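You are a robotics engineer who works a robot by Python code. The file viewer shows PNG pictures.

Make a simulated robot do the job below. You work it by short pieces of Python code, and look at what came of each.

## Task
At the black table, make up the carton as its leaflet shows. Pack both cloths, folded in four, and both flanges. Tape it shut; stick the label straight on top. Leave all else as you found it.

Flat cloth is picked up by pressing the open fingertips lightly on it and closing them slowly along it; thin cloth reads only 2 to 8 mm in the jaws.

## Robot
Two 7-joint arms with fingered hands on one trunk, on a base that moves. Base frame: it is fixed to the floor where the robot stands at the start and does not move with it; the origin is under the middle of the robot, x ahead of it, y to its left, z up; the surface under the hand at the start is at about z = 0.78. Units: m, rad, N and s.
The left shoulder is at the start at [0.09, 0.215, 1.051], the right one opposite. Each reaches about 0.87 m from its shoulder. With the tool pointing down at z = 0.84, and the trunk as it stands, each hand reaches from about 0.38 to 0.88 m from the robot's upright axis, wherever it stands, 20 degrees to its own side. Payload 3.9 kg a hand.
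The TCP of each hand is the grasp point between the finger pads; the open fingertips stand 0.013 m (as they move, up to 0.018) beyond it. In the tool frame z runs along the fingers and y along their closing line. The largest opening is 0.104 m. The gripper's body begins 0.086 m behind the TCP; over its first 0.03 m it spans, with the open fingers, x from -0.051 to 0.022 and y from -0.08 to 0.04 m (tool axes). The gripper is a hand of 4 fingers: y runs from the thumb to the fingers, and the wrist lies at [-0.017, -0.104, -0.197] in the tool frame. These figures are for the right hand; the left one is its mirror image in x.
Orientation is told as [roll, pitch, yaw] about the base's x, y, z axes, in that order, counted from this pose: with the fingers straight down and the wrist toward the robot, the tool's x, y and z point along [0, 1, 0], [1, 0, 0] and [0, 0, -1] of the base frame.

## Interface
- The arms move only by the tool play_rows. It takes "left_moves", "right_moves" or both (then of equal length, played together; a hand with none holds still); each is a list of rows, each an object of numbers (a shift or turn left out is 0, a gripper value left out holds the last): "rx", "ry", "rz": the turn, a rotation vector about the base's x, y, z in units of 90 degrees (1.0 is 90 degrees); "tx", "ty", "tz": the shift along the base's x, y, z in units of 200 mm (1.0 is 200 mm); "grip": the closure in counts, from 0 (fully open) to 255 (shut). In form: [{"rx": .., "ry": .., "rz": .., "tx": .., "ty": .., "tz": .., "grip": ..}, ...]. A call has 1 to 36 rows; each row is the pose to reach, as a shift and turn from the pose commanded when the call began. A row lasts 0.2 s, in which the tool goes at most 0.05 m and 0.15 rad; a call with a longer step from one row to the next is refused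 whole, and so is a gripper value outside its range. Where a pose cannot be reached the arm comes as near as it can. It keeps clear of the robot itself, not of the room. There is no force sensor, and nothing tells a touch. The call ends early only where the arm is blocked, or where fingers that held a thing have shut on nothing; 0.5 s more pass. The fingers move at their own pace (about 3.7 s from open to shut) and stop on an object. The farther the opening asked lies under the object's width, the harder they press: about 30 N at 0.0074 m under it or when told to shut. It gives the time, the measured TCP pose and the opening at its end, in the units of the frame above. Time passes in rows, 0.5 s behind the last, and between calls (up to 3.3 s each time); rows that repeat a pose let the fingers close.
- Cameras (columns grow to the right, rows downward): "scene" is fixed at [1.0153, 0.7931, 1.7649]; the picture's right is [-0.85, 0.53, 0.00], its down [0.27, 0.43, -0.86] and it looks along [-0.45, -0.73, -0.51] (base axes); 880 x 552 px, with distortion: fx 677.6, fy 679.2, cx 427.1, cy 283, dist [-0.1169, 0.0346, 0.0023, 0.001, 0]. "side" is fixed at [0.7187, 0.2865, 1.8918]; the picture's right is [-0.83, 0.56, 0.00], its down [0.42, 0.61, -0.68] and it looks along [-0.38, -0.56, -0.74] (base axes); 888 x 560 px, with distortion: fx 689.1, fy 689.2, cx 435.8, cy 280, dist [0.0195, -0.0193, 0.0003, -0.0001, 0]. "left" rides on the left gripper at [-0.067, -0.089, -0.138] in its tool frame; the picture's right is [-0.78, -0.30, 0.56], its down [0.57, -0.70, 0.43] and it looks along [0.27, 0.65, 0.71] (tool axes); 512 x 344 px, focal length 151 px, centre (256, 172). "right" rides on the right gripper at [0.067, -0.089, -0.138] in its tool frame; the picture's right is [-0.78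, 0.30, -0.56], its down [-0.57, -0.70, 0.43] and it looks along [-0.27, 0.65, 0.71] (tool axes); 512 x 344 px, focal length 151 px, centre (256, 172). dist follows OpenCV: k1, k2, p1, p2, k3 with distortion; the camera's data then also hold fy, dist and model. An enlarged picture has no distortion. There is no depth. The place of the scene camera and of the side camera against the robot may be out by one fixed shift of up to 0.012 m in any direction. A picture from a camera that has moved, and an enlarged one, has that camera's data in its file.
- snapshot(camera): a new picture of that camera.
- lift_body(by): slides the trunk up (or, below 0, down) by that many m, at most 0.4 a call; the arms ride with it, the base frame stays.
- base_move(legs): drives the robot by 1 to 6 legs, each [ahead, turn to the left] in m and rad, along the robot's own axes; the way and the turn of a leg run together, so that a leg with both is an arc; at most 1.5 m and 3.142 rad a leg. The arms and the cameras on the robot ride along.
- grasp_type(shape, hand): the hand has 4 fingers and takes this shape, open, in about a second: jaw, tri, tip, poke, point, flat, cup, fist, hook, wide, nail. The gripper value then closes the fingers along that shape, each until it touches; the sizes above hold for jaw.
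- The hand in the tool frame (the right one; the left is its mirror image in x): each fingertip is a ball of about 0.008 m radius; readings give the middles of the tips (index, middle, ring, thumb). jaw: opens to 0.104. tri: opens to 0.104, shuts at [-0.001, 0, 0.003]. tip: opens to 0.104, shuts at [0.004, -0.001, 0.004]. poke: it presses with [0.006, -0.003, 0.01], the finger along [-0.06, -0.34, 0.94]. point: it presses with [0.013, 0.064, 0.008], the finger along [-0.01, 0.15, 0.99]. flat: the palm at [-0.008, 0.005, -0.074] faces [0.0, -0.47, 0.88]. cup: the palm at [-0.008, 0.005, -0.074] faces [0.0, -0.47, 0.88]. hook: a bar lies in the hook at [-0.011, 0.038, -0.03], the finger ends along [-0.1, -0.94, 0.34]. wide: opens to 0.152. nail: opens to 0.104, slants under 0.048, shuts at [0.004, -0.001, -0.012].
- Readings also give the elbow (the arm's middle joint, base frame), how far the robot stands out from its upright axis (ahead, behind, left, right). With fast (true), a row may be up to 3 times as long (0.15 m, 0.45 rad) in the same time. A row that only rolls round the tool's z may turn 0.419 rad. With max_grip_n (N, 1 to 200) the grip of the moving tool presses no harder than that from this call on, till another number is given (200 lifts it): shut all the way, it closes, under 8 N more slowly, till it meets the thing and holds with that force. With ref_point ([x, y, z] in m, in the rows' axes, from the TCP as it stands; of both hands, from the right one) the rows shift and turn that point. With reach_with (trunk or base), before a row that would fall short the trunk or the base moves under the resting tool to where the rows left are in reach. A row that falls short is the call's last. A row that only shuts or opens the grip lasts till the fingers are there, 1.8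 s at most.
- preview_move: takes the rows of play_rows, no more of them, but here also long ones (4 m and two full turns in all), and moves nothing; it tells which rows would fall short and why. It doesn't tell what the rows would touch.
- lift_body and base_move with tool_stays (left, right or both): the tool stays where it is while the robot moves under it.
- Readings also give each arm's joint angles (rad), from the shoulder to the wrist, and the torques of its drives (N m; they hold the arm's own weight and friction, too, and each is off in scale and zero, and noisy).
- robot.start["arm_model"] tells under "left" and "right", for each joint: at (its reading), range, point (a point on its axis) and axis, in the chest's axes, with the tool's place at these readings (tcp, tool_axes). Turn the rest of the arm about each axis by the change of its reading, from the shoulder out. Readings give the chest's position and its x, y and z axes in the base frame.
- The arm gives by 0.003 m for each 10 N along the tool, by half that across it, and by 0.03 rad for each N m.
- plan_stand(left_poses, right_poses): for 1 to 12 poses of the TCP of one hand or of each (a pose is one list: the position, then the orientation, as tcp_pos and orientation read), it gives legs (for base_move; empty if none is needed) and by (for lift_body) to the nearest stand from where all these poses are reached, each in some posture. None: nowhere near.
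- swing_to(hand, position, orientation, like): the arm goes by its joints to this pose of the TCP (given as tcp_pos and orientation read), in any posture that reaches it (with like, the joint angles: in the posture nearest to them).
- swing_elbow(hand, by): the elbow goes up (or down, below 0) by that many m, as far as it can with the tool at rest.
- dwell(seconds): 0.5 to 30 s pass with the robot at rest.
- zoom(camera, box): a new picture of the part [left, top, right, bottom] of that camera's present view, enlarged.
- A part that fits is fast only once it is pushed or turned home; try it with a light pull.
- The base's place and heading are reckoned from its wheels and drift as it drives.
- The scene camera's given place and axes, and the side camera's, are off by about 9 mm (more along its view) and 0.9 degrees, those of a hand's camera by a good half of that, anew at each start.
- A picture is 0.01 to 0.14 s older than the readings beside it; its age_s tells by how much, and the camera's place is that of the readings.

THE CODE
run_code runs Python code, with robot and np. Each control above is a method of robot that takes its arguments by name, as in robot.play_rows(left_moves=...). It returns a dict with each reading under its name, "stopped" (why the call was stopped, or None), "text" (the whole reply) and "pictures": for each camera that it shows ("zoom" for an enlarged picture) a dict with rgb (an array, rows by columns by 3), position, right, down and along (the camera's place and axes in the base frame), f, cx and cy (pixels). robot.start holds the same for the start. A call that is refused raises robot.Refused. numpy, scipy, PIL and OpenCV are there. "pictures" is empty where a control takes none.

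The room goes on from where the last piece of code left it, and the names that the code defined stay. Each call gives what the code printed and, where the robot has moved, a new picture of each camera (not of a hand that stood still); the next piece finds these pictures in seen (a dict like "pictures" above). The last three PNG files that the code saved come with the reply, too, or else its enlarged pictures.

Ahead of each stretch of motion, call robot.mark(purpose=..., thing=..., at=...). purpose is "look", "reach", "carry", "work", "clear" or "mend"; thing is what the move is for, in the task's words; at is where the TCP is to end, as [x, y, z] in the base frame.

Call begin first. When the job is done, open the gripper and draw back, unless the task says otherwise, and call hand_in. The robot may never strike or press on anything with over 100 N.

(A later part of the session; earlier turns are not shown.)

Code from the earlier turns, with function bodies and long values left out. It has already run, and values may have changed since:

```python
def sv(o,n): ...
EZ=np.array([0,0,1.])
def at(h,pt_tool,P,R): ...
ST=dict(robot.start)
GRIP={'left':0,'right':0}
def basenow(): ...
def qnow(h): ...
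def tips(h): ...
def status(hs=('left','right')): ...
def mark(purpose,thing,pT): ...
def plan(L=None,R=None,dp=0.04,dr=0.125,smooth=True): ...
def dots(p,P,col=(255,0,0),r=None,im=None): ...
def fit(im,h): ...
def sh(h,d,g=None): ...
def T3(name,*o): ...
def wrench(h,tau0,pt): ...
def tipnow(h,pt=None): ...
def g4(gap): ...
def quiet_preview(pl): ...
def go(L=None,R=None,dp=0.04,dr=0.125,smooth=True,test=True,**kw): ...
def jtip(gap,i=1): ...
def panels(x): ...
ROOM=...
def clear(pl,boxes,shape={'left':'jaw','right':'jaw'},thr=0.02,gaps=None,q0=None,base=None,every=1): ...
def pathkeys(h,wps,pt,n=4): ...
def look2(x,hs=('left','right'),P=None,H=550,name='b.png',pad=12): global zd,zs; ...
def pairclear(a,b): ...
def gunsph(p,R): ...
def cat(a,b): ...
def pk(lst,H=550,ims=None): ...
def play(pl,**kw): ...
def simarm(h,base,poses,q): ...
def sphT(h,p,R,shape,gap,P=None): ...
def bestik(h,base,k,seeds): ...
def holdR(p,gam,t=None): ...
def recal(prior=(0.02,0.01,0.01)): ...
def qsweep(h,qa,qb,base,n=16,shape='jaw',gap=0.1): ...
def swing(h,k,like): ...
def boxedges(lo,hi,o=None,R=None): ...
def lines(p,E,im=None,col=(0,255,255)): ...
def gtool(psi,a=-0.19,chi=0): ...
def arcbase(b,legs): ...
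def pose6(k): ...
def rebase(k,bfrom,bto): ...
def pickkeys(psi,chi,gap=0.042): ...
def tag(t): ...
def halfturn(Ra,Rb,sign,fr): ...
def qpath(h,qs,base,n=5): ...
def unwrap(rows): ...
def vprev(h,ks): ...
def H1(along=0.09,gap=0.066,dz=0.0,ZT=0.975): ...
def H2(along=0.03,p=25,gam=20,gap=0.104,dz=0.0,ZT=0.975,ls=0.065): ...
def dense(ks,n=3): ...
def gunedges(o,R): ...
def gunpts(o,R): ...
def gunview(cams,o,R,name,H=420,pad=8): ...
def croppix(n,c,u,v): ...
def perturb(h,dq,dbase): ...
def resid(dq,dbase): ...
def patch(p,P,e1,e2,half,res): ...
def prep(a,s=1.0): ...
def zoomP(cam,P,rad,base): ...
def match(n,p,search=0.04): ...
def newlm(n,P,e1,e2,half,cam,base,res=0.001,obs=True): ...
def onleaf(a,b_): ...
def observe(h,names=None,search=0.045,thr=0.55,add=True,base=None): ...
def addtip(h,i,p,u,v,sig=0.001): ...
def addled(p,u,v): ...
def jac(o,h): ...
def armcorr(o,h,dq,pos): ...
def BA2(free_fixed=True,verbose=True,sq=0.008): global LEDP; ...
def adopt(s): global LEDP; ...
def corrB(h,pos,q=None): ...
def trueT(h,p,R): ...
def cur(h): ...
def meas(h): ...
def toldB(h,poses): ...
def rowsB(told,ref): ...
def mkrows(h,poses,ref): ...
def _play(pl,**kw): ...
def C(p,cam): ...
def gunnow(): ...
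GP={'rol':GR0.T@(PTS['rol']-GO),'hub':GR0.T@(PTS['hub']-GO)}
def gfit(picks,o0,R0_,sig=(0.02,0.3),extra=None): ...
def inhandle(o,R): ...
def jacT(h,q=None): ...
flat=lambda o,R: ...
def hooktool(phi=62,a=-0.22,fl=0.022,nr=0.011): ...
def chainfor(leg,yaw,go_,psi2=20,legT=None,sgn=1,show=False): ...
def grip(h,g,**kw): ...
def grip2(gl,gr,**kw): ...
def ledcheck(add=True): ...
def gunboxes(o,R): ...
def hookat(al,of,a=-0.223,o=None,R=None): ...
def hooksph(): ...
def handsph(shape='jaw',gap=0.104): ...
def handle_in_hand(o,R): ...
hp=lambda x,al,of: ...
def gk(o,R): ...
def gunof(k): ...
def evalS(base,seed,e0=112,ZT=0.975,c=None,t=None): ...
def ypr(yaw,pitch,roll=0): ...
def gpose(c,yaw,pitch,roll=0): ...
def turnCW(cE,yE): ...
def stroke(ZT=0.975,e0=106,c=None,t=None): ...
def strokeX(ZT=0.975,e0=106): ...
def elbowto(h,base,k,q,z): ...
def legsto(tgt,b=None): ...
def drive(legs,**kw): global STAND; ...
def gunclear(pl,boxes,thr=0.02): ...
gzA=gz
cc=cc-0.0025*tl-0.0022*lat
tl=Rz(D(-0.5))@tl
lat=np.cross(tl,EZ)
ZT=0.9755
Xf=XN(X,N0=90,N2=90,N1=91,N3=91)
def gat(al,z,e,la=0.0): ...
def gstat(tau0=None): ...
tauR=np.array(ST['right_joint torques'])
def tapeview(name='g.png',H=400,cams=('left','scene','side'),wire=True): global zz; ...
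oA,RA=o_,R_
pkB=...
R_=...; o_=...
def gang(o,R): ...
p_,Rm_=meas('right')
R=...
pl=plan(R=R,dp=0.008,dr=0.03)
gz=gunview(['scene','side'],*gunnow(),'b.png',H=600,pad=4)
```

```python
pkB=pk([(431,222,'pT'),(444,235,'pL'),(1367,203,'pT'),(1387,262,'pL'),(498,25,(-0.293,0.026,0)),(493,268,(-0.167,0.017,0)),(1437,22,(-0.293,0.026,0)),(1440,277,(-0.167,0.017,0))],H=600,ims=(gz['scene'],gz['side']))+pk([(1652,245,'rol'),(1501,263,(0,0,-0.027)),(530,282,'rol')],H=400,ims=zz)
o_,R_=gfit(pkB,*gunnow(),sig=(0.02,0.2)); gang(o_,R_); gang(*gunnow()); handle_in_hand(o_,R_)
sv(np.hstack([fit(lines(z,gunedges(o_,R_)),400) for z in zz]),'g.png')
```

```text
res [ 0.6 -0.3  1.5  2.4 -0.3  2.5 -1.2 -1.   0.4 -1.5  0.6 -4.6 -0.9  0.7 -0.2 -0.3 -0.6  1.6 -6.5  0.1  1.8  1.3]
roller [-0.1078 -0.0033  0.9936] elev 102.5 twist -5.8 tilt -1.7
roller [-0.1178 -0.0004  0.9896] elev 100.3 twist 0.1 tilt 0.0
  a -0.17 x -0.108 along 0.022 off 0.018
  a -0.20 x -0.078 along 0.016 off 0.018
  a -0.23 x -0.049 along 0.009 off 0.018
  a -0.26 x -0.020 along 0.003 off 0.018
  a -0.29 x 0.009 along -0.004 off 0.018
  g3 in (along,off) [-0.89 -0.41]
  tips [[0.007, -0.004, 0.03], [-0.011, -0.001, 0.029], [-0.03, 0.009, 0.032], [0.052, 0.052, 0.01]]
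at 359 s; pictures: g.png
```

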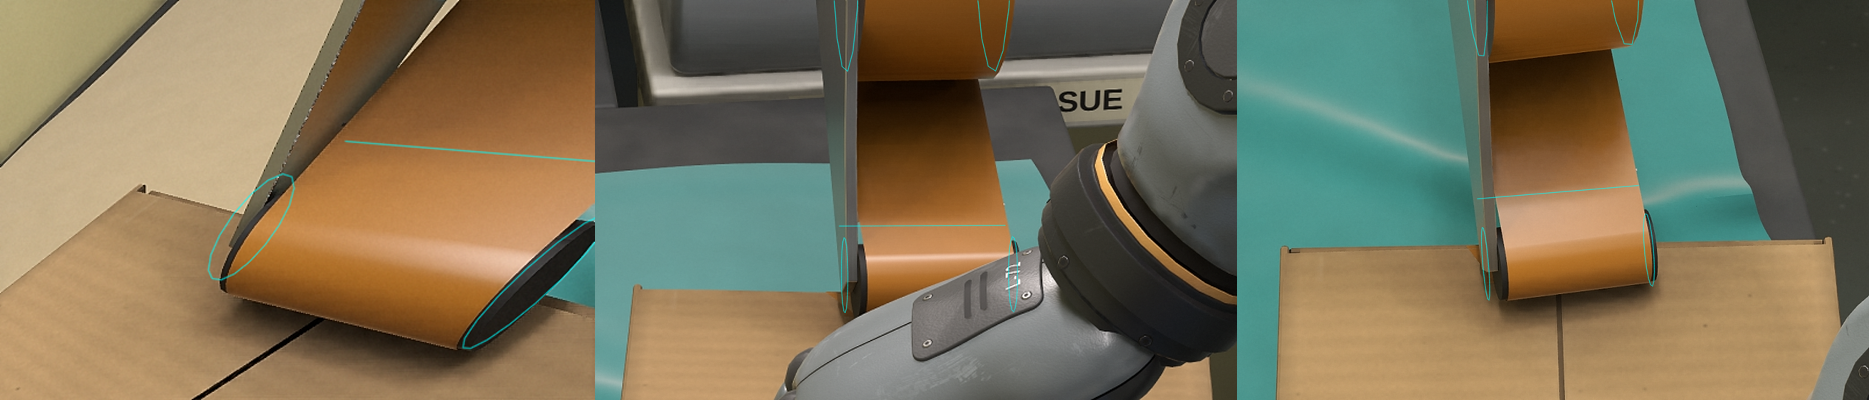

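```python
p_,Rm_=meas('right'); GINT=(Rm_.T@(o_-p_),Rm_.T@R_); FT0=np.array(ST['right_fingertips'])[:3]; tauR=np.array(ST['right_joint torques'])
go(R=[gat(-0.112,0.9905,101,0.001),gat(-0.114,0.983,100,0.0025)],dp=0.004,dr=0.04,test=False); gstat(tauR)
go(R=[gat(-0.075,0.983,96,0.003)],dp=0.01,dr=0.03,test=False); gstat(tauR)
tapeview(wire=True); gz=gunview(['scene','side'],*gunnow(),'b.png',H=600,pad=4)
```

```text
roller al,lat,z [-0.1131  0.0005  0.9853] err [ 0.8 -2.   2.3] tips [[0, -2], [-2, -3], [-4, -2]] push al,lat,z [ 0.2 -1.7 -4.9] L [-0.8 -1.8  9.4]
roller al,lat,z [-0.0738  0.      0.9856] err [ 1.1 -2.9  2.7] tips [[0, -2], [-2, -3], [-4, -4]] push al,lat,z [-0.1 -1.5 -5.6] L [-1.1 -1.7  9.3]
at 362 s; pictures: scene, right, side, g.png, b.png
```

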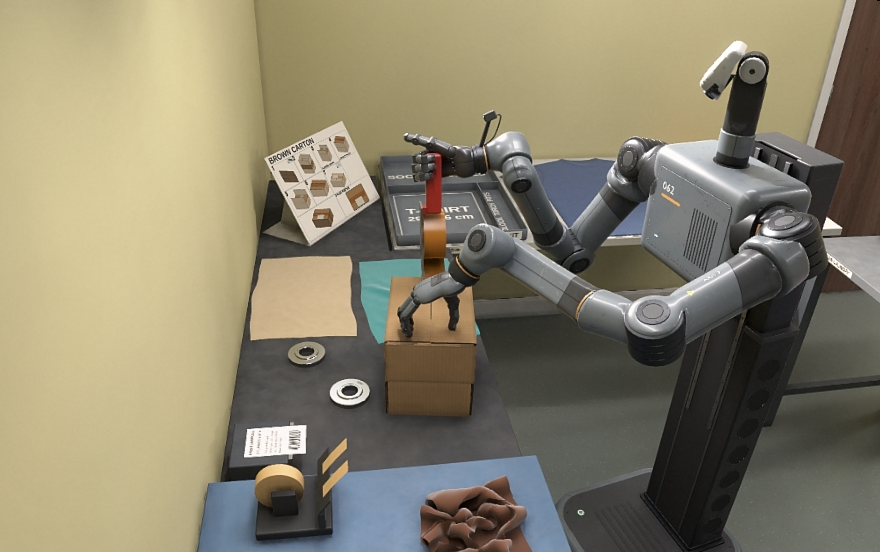

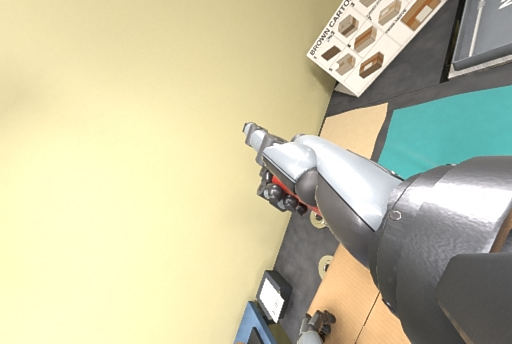

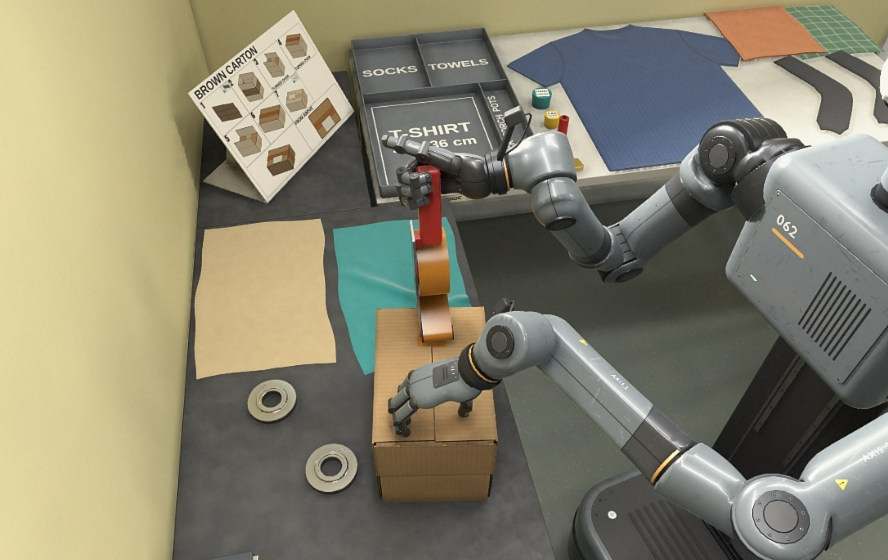

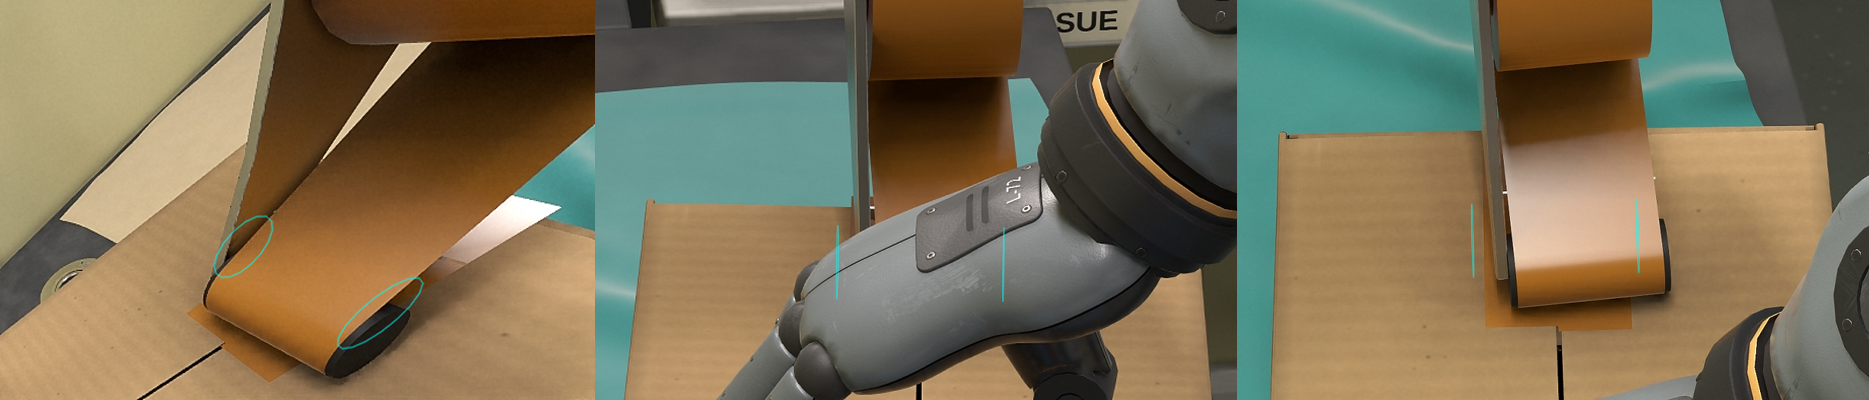

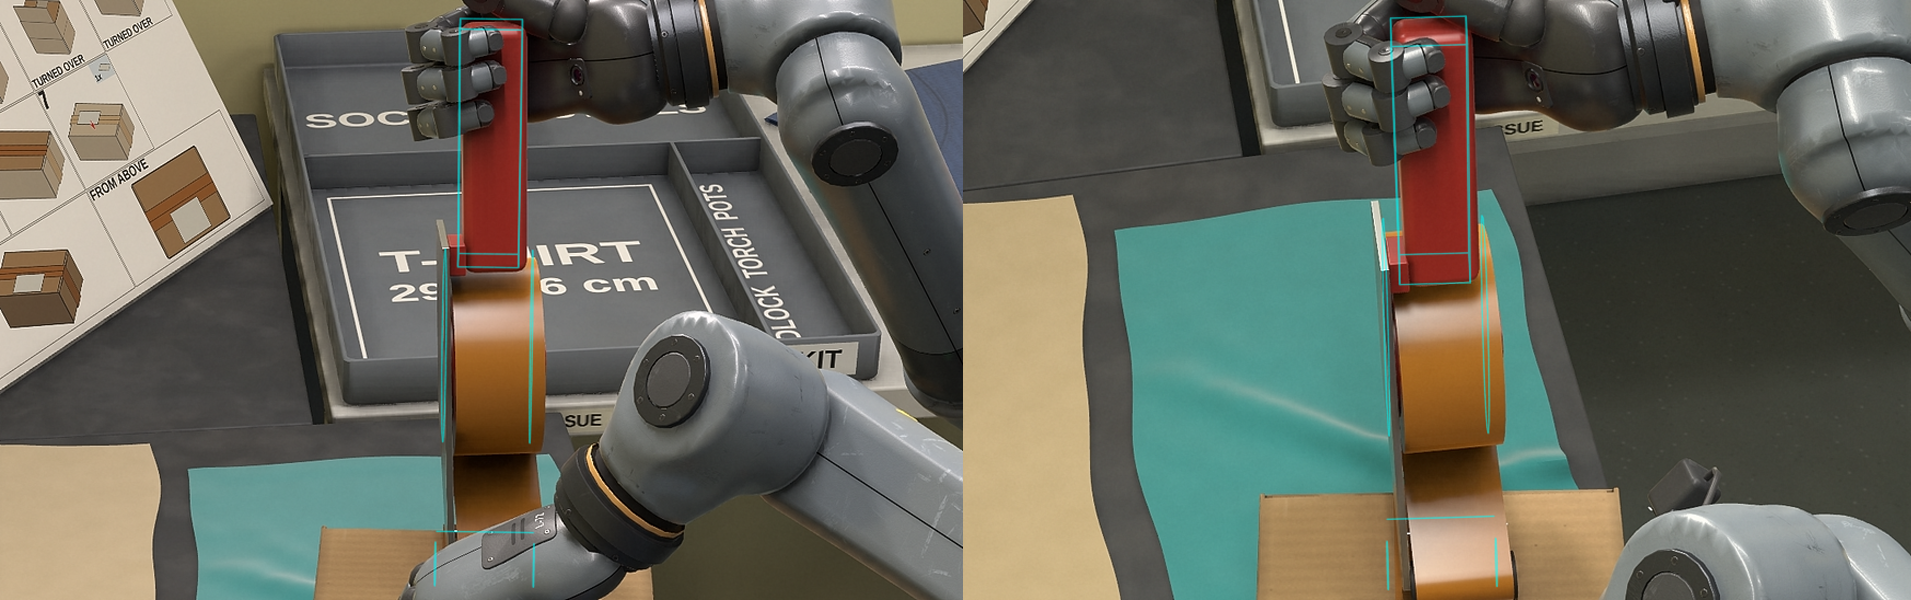

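```python
GP['rolF']=np.array([0,0,-0.022])
pkB=pk([(439,221,'pT'),(444,248,'pL'),(1375,201,'pT'),(1384,270,'pL'),(497,25,(-0.293,0.026,0)),(496,272,(-0.167,0.017,0)),(1435,27,(-0.293,0.026,0)),(1443,283,(-0.167,0.017,0))],H=600,ims=(gz['scene'],gz['side']))+pk([(1667,255,'rol'),(1511,271,'rolF'),(370,339,'rol')],H=400,ims=zz)
ontop=lambda o,R:[(o[2]-0.988)/0.001]
o_,R_=gfit(pkB,*gunnow(),sig=(0.02,0.2),extra=ontop); gang(o_,R_); gang(*gunnow()); handle_in_hand(o_,R_)
def regun(o,R):
    global GINT,FT0
    p_,Rm_=meas('right'); GINT=(Rm_.T@(o-p_),Rm_.T@R); FT0=np.array(ST['right_fingertips'])[:3]
regun(o_,R_); gang(*gunof(cur('right')))
R=[gat(-0.04,0.9845,99,0.002),gat(-0.005,0.9845,97,0.006)]
SL=sphT('left',*meas('left'),'jaw',0.07,simarm('left',basenow(),[meas('left')],qnow('left'))[0][3]); rr=simarm('right',basenow(),R,qnow('right'))
cl=pairclear(cat(gunsph(*gunof(R[-1])),sphT('right',*R[-1],'hook',0,rr[-1][3])),SL); print(cl); assert cl[0]>0.02
go(R=R,dp=0.012,dr=0.03); gstat(tauR)
tapeview(wire=True); gz=gunview(['scene','side'],*gunnow(),'b.png',H=600,pad=4)
```

```text
res [-0.1  0.3  1.4 -1.4 -0.7  0.9  0.6 -1.  -0.8  0.1  0.2 -3.  -0.6  1.   0.8  0.5 -1.6  0.5 -0.3 -1.8  0.1  3.1]
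roller [-0.0624 -0.0072  0.987 ] elev 99.4 twist -2.2 tilt 0.8
roller [-0.0738  0.      0.9856] elev 96.3 twist 0.1 tilt 0.4
  a -0.17 x -0.110 along 0.018 off 0.018
  a -0.20 x -0.081 along 0.013 off 0.017
  a -0.23 x -0.051 along 0.007 off 0.016
  a -0.26 x -0.022 along 0.001 off 0.014
  a -0.29 x 0.008 along -0.004 off 0.013
  g3 in (along,off) [-0.88 -0.44]
  tips [[0.008, -0.005, 0.028], [-0.011, -0.003, 0.028], [-0.03, 0.004, 0.03], [0.052, 0.052, 0.01]]
roller [-0.0635 -0.0043  0.9842] elev 99.1 twist -2.3 tilt 0.4
(np.float64(0.0487571800448341), 'arm', 'arm')
roller al,lat,z [-0.0039  0.0029  0.987 ] err [ 0.9 -3.   2.6] tips [[0, 0], [0, 0], [-1, 1]] push al,lat,z [-0.7 -3.2 -3.4] L [-1.1 -1.7  9.3]
at 364 s; pictures: scene, right, side, g.png, b.png
```

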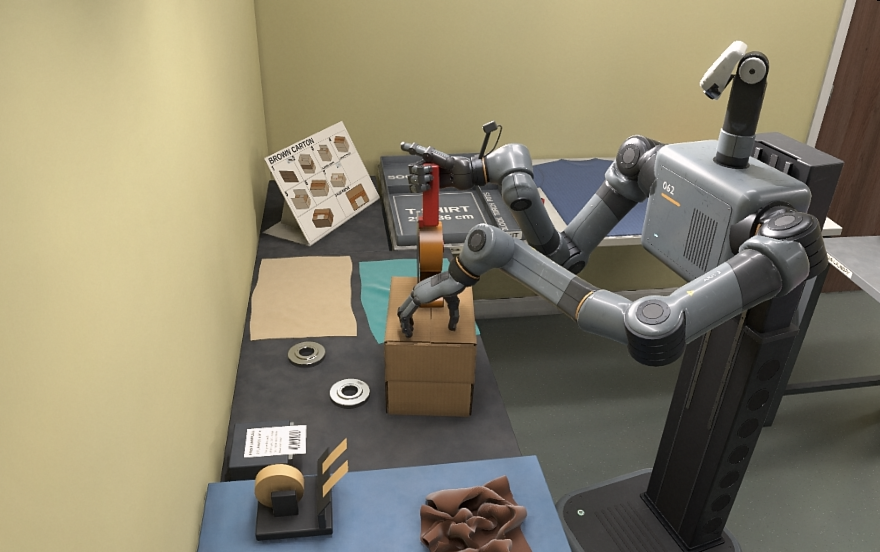

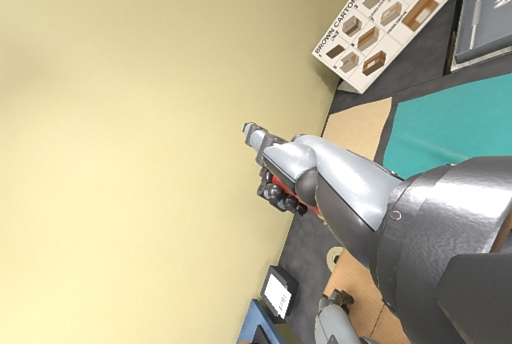

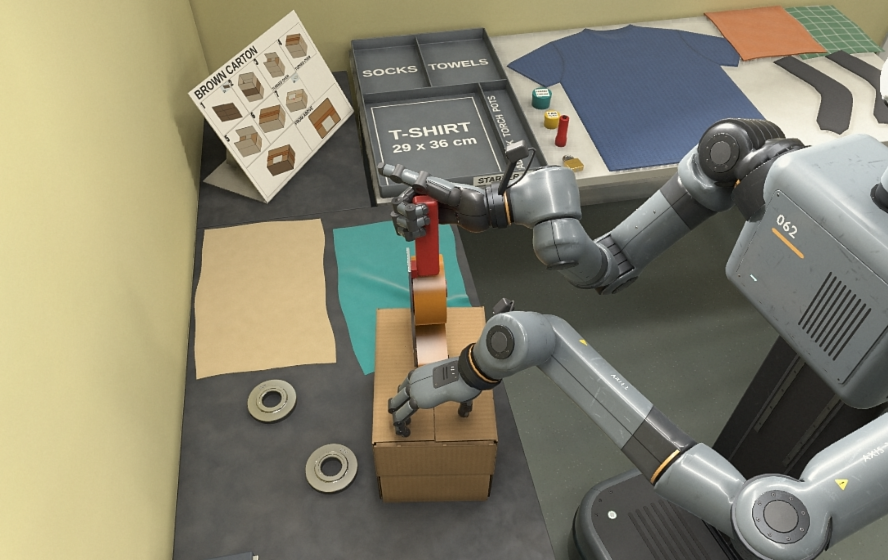

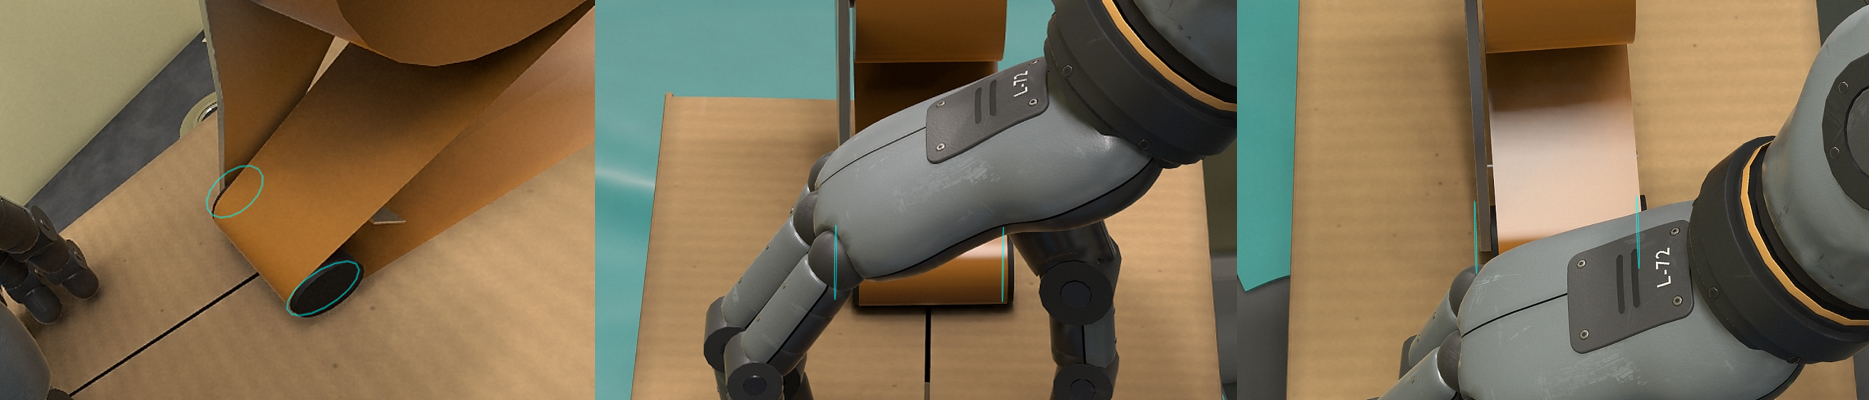

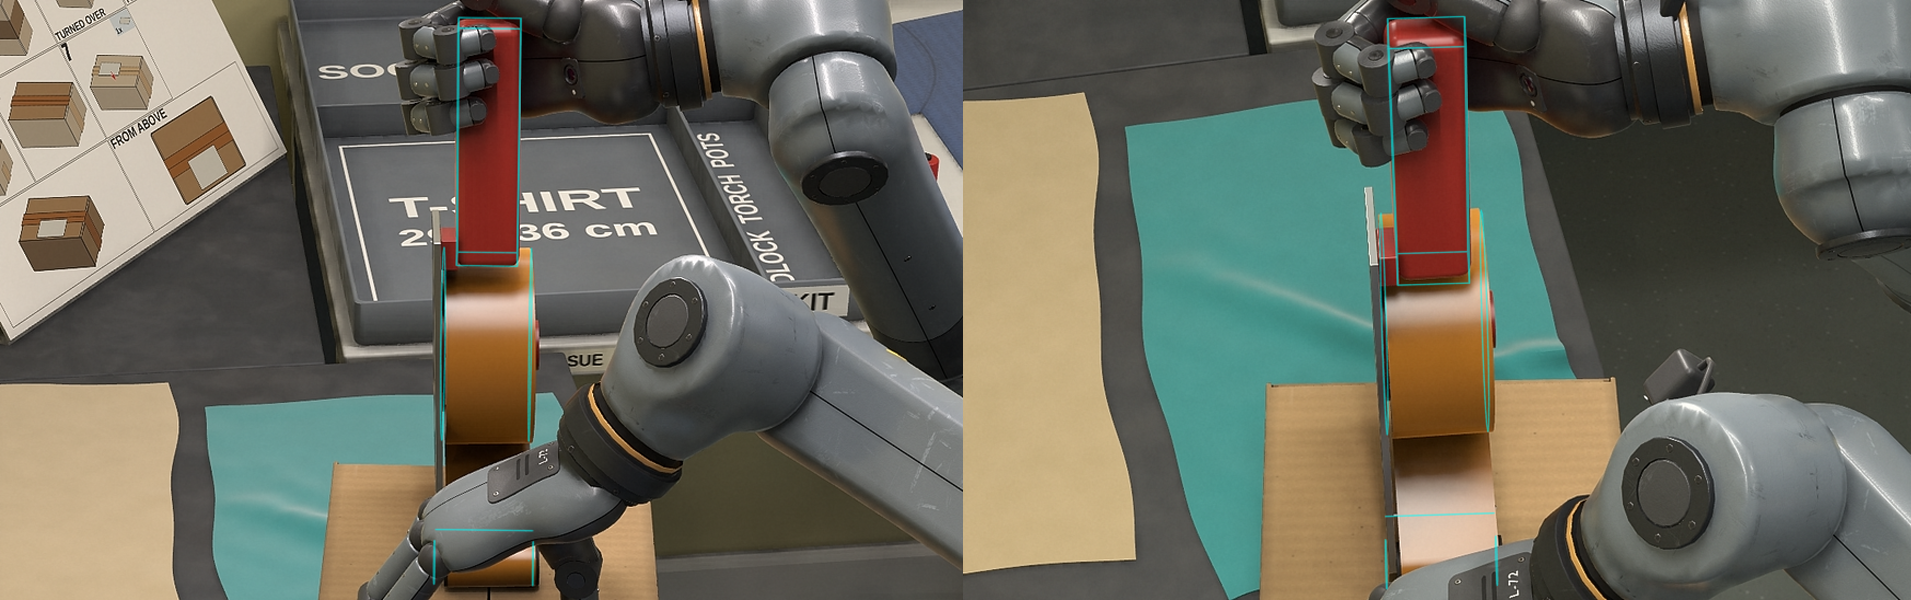

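```python
def Hm(al,ls,dz,p,gam,gap=0.104): return (cc+tl*al-lat*ls+EZ*(ZT+0.008+dz),holdR(p,gam),g4(gap))
ptL=jtip(0.104,1)
k0=cur('left'); t0_=tipnow('left',ptL); print((t0_-cc)@np.c_[tl,lat,EZ])
wps=[(t0_+EZ*0.03+tl*0.01,holdR(88,2),g4(0.08)),Hm(0.11,0.0,0.06,72,14),Hm(0.085,0.055,0.06,48,27),Hm(0.04,0.07,0.035,28,35),Hm(0.025,0.068,0.01,25,35)]
plL=plan(L=pathkeys('left',wps,ptL),dp=0.03,dr=0.11); print(quiet_preview(plL)[:150])
def both_clear(pl,thr=0.03):
    n=len(next(iter(pl.values()))); rows={h:pl[h] if h in pl else [cur(h)+(GRIP[h],)]*n for h in ('left','right')}
    rs={h:simarm(h,basenow(),[k[:2] for k in rows[h]],qnow(h)) for h in rows}; out=[]
    for i in range(n):
        a=cat(gunsph(*gunof(rows['right'][i])),sphT('right',*rows['right'][i][:2],'hook',0,rs['right'][i][3])); b=sphT('left',*rows['left'][i][:2],'jaw',0.104*(1-rows['left'][i][2]/255),rs['left'][i][3]); c=pairclear(a,b)
        if c[0]<thr: out.append('%d %.0f %s/%s'%(i,c[0]*1000,c[1],c[2]))
    print('R-L',out)
clear(plL,ROOM+panels(Xf),shape={'left':'jaw','right':'hook'},thr=0.008); both_clear(plL)
```

```text
[0.099  0.0614 0.9725]
every row is in reach
left fingertips at the last pose, as now bent (base frame): [[0.311, -0.185, 0.974], [0.331, -0.175, 0.974], [0.35, -0.164, 0.97
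left rows 14 ikerr 0.0000 qend [-0.    0.03 -0.67  1.47 -0.71  0.45  0.74] elbow [-0.1232  0.2517  0.9615] wrist [0.24   0.1042 0.9407]
0 l.th-N0 5 | l.f1-N2 4 | l.f1-N3 8
R-L []
at 364 s; pictures: scene, side
```

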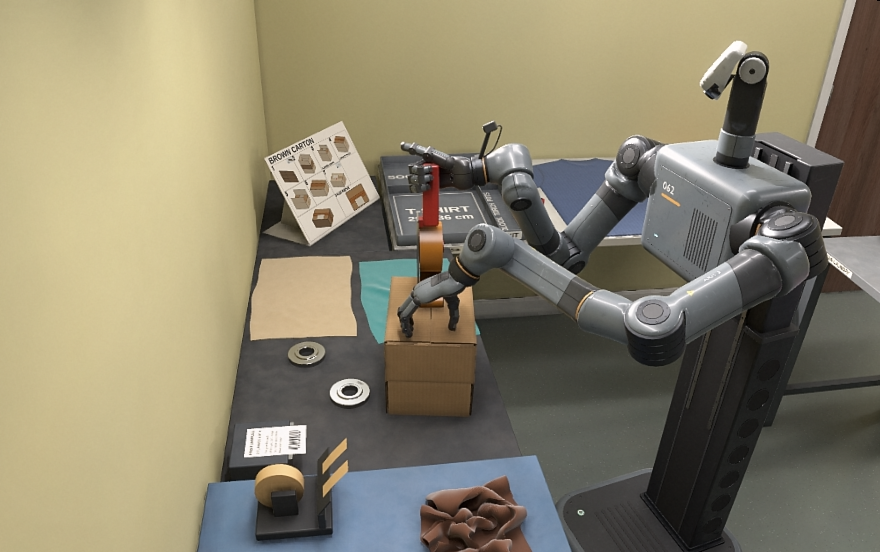

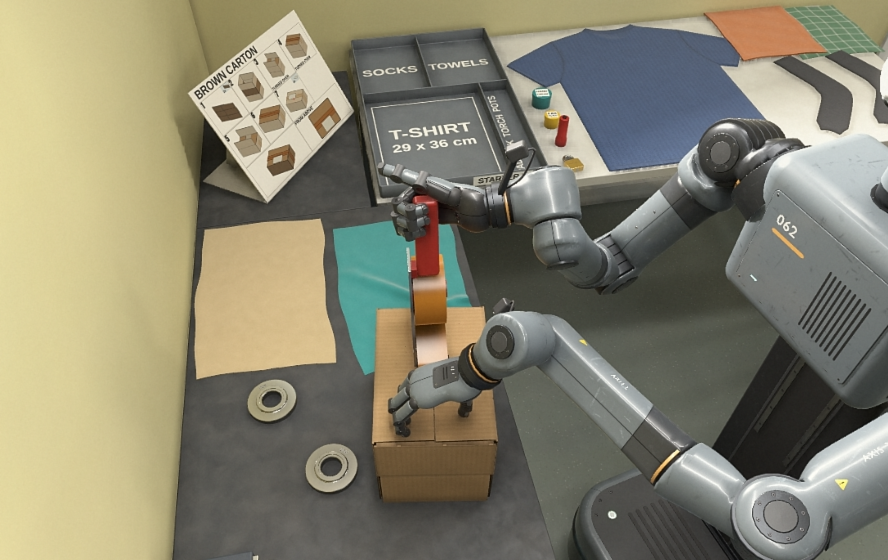

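```python
mark('work','tape',cur('right')[0])
go(L=[sh('left',[0,0,0.006]),sh('left',EZ*0.028+tl*0.004,g4(0.076))],R=[gat(-0.005,0.982,97,0.007),gat(-0.005,0.982,97,0.007)],dp=0.006,test=False); gstat(tauR)
look2(Xf,hs=(),name='b.png')
```

```text
roller al,lat,z [-0.0038  0.004   0.9861] err [ 1.  -3.   4.1] tips [[0, 0], [0, 0], [-1, 1]] push al,lat,z [-0.2 -3.9 -7.8] L [-1.2 -1.   0.2]
at 366 s; pictures: scene, left, side, b.png
```

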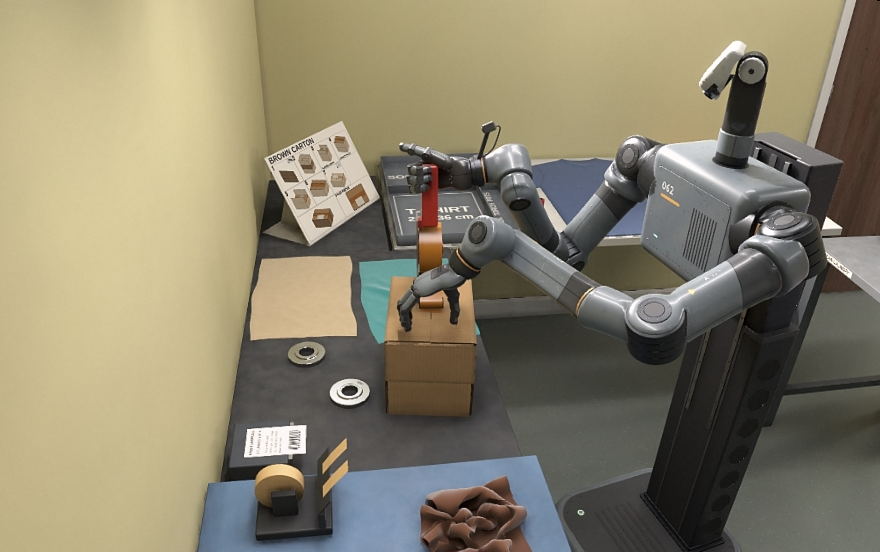

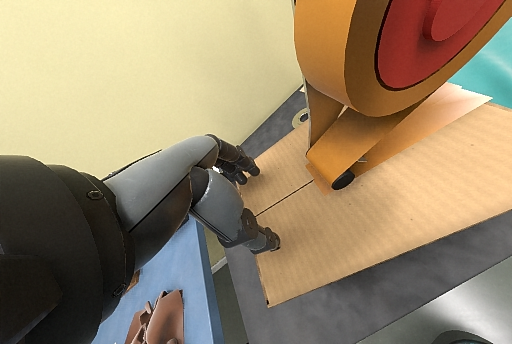

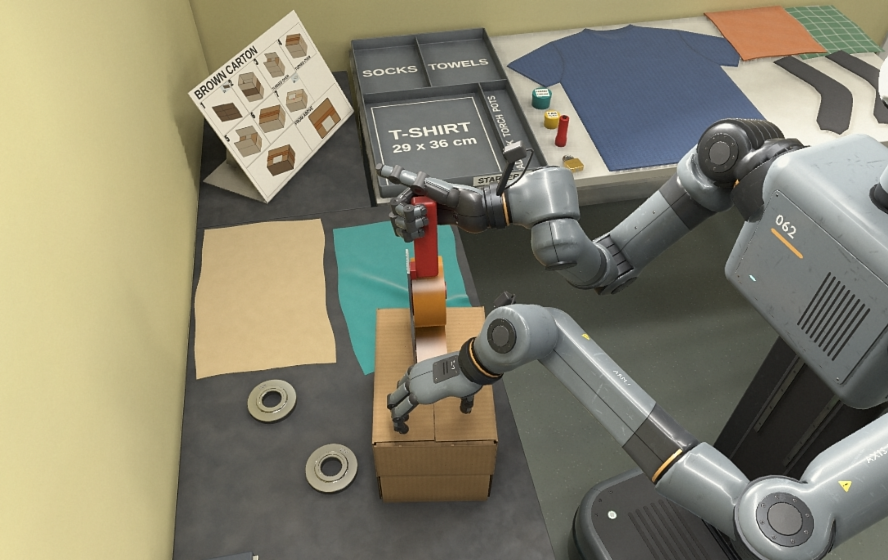

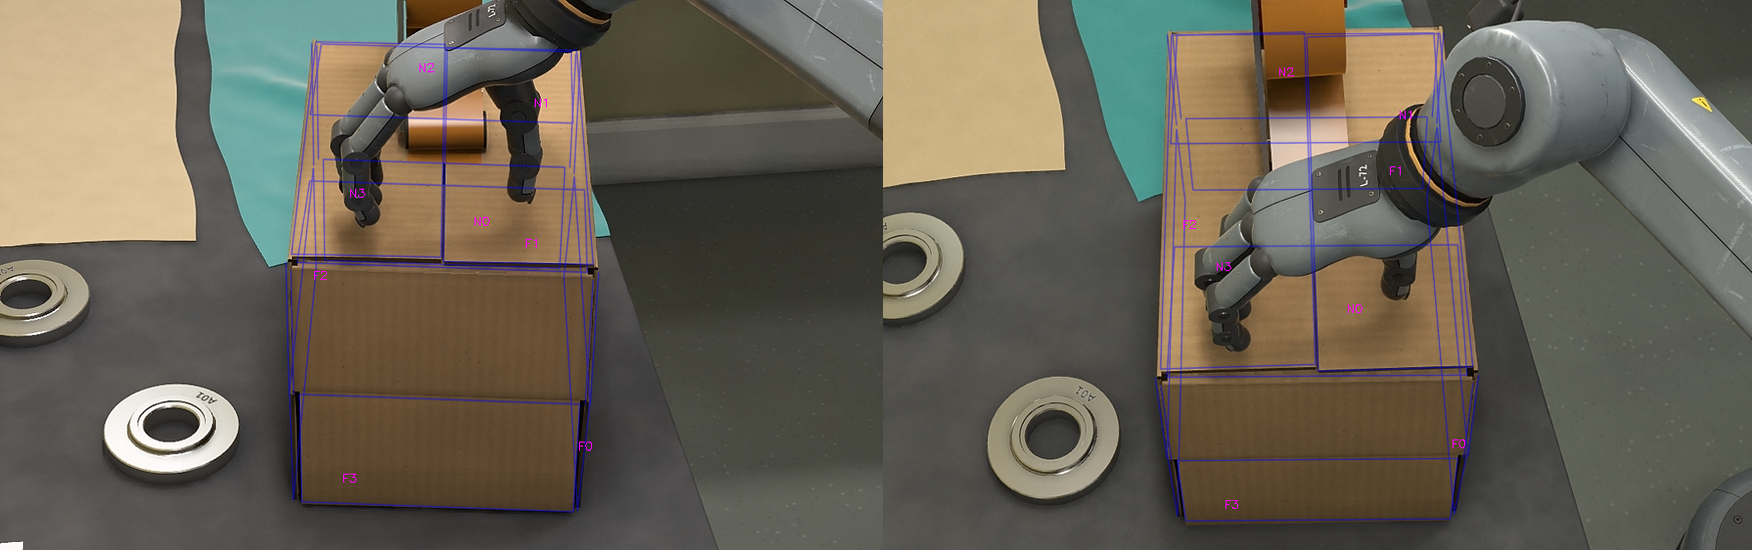

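```python
plL=plan(L=pathkeys('left',wps[1:],ptL),dp=0.03,dr=0.11); t=quiet_preview(plL); assert t.startswith('every'),t
clear(plL,ROOM+panels(Xf),shape={'left':'jaw','right':'hook'},thr=0.008); both_clear(plL)
mark('reach','carton',plL['left'][-1][0]); play(plL); tauL=np.array(ST['left_joint torques']); status(['left'])
k=Hm(0.025,0.068,-0.009,25,35); go(L=[at('left',ptL,k[0],k[1])],dp=0.007,test=False); status(['left']); print((tips('left')-cc)@np.c_[tl,lat,EZ],wrench('left',tauL,tips('left')[1]))
look2(Xf,hs=('left',),name='b.png'); gstat(tauR)
```

```text
left rows 14 ikerr 0.0000 qend [-0.01  0.04 -0.68  1.47 -0.7   0.45  0.74] elbow [-0.123   0.2526  0.9614] wrist [0.24   0.1042 0.9407]
R-L []
t 369.5 base [-0.168  0.023  0.207  1.251]
left tcp [ 0.3498 -0.0259  0.9412] err [-0.1 -1.1  0.4] mm [-0.  -0.3 -0.1] gap 0.0959 q [-0.02  0.03 -0.67  1.47 -0.72  0.44  0.74] tau [8.06, -7.52, -1.55, 11.34, -0.39, 1.21, -0.23]
t 370.9 base [-0.169  0.023  0.207  1.251]
left tcp [ 0.3491 -0.0256  0.9251] err [-0.8 -0.8  3.3] mm [-0.3 -0.6 -0.1] gap 0.0963 q [-0.02  0.   -0.65  1.41 -0.7   0.5   0.69] tau [6.26, -6.14, -1.08, 8.51, -0.66, 0.5, -0.21]
[[ 0.0046 -0.0842  0.9794]
 [ 0.0239 -0.0684  0.9804]
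 [ 0.046  -0.0584  0.98  ]
 [ 0.0454 -0.1188  0.87  ]] [-0.694  -0.0894 -4.3817]
roller al,lat,z [-0.0034  0.0037  0.9857] err [ 1.5 -3.2  3.8] tips [[0, 0], [0, 0], [-1, 1]] push al,lat,z [-0.5 -4.6 -6.4] L [-0.8 -0.8  3.3]
at 373 s; pictures: scene, left, side, b.png
```

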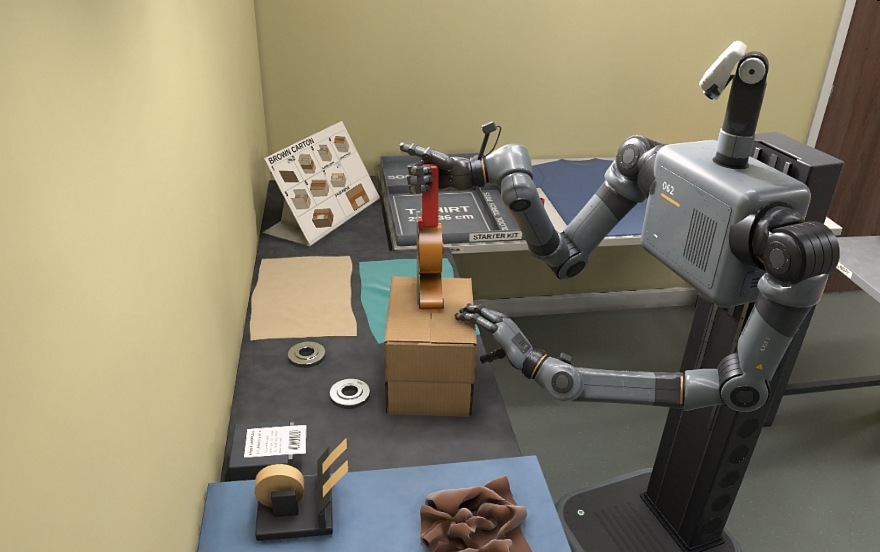

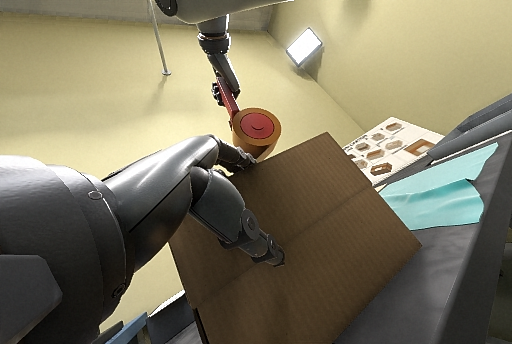

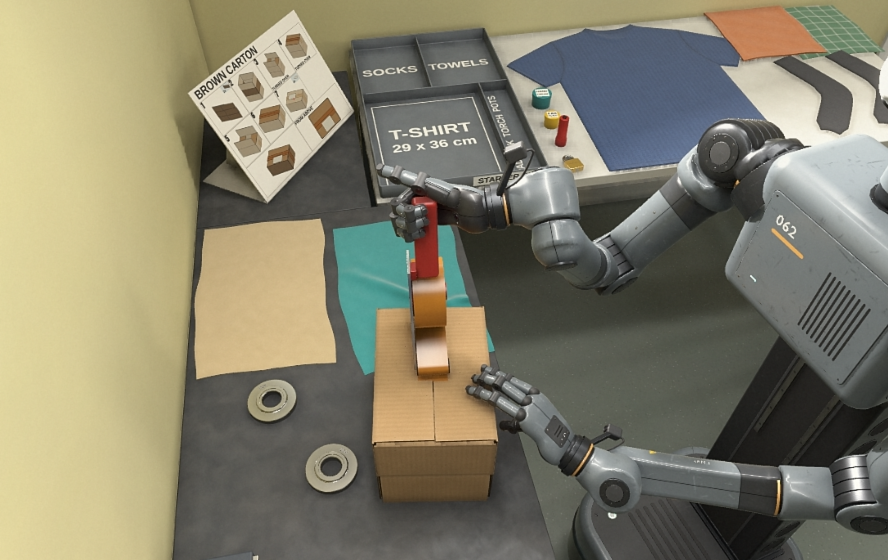

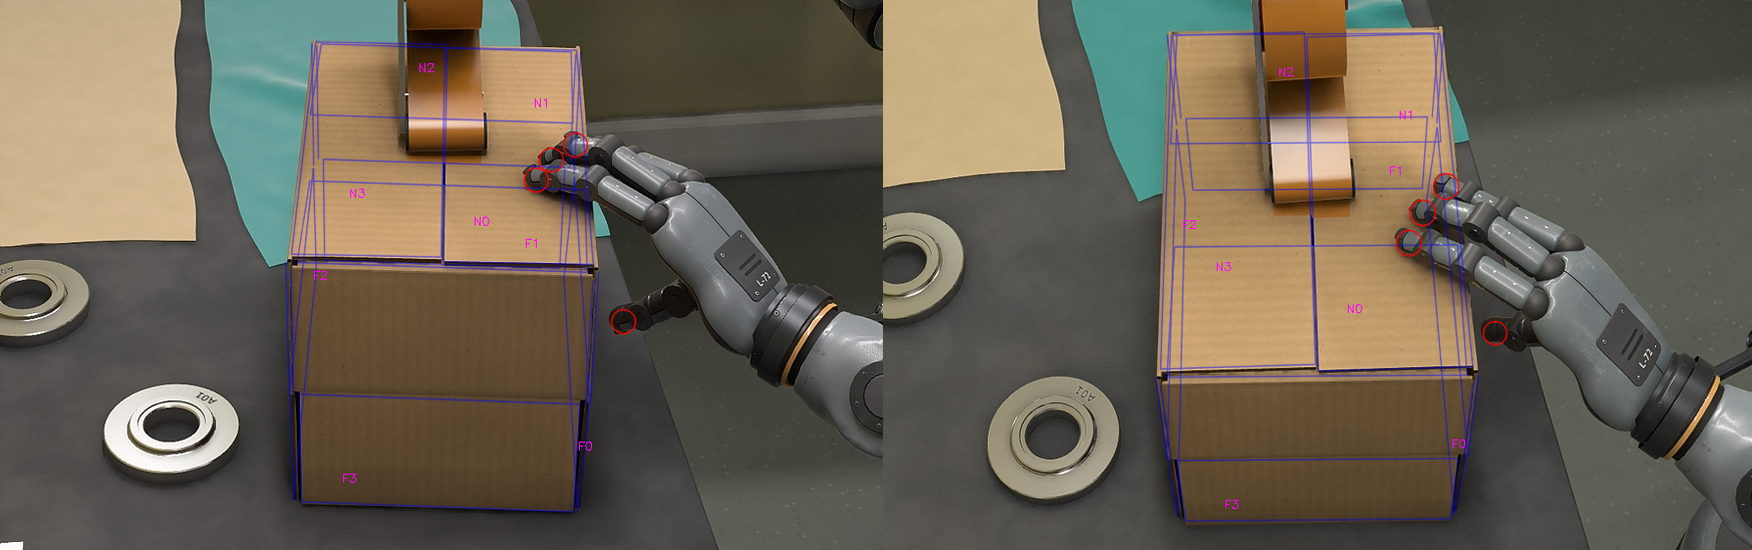

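```python
k=Hm(0.025,0.066,-0.019,25,35); kL2=at('left',ptL,k[0],k[1])
go(L=[kL2],dp=0.005,test=False); print(wrench('left',tauL,tips('left')[1]))
R=[gat(0.03,0.9825,88,0.006),gat(0.07,0.9815,75,0.005),gat(0.11,0.980,60,0.005)]
pl=plan(R=R,dp=0.016,dr=0.045); t=quiet_preview(pl); print(t[:100]); both_clear(pl,0.025); assert t.startswith('every')
mark('work','tape',R[-1][0]); play(pl); gstat(); status(['right'])
tapeview(wire=True,cams=('scene','side')); gz=gunview(['left','scene','side'],*gunnow(),'b.png',H=400,pad=4)
```

```text
[ -1.9702  -0.5045 -15.6076]
every row is in reach
right fingertips at the last pose, as now bent (base frame): [[0.516, -0.042, 
R-L ['7 25 gun/f2', '8 25 gun/f2']
roller al,lat,z [0.1057 0.0021 0.9849] err [-4.7 -2.3  5.4] tips [[-1, -1], [-1, -1], [0, 0]] L [-1.6 -1.6 13.1]
t 381.0 base [-0.17   0.024  0.207  1.251]
right tcp [0.5357 0.1708 1.215 ] err [-2.   0.   2.5] mm [-1.   0.3  0.1] gap 0.0021 q [ 1.01  0.16 -0.82  1.37 -0.55 -1.62  2.35] tau [16.47, 0.39, 6.71, 4.68, -0.73, 0.23, 0.43]
at 386 s; pictures: scene, right, left, side, g.png, b.png
```

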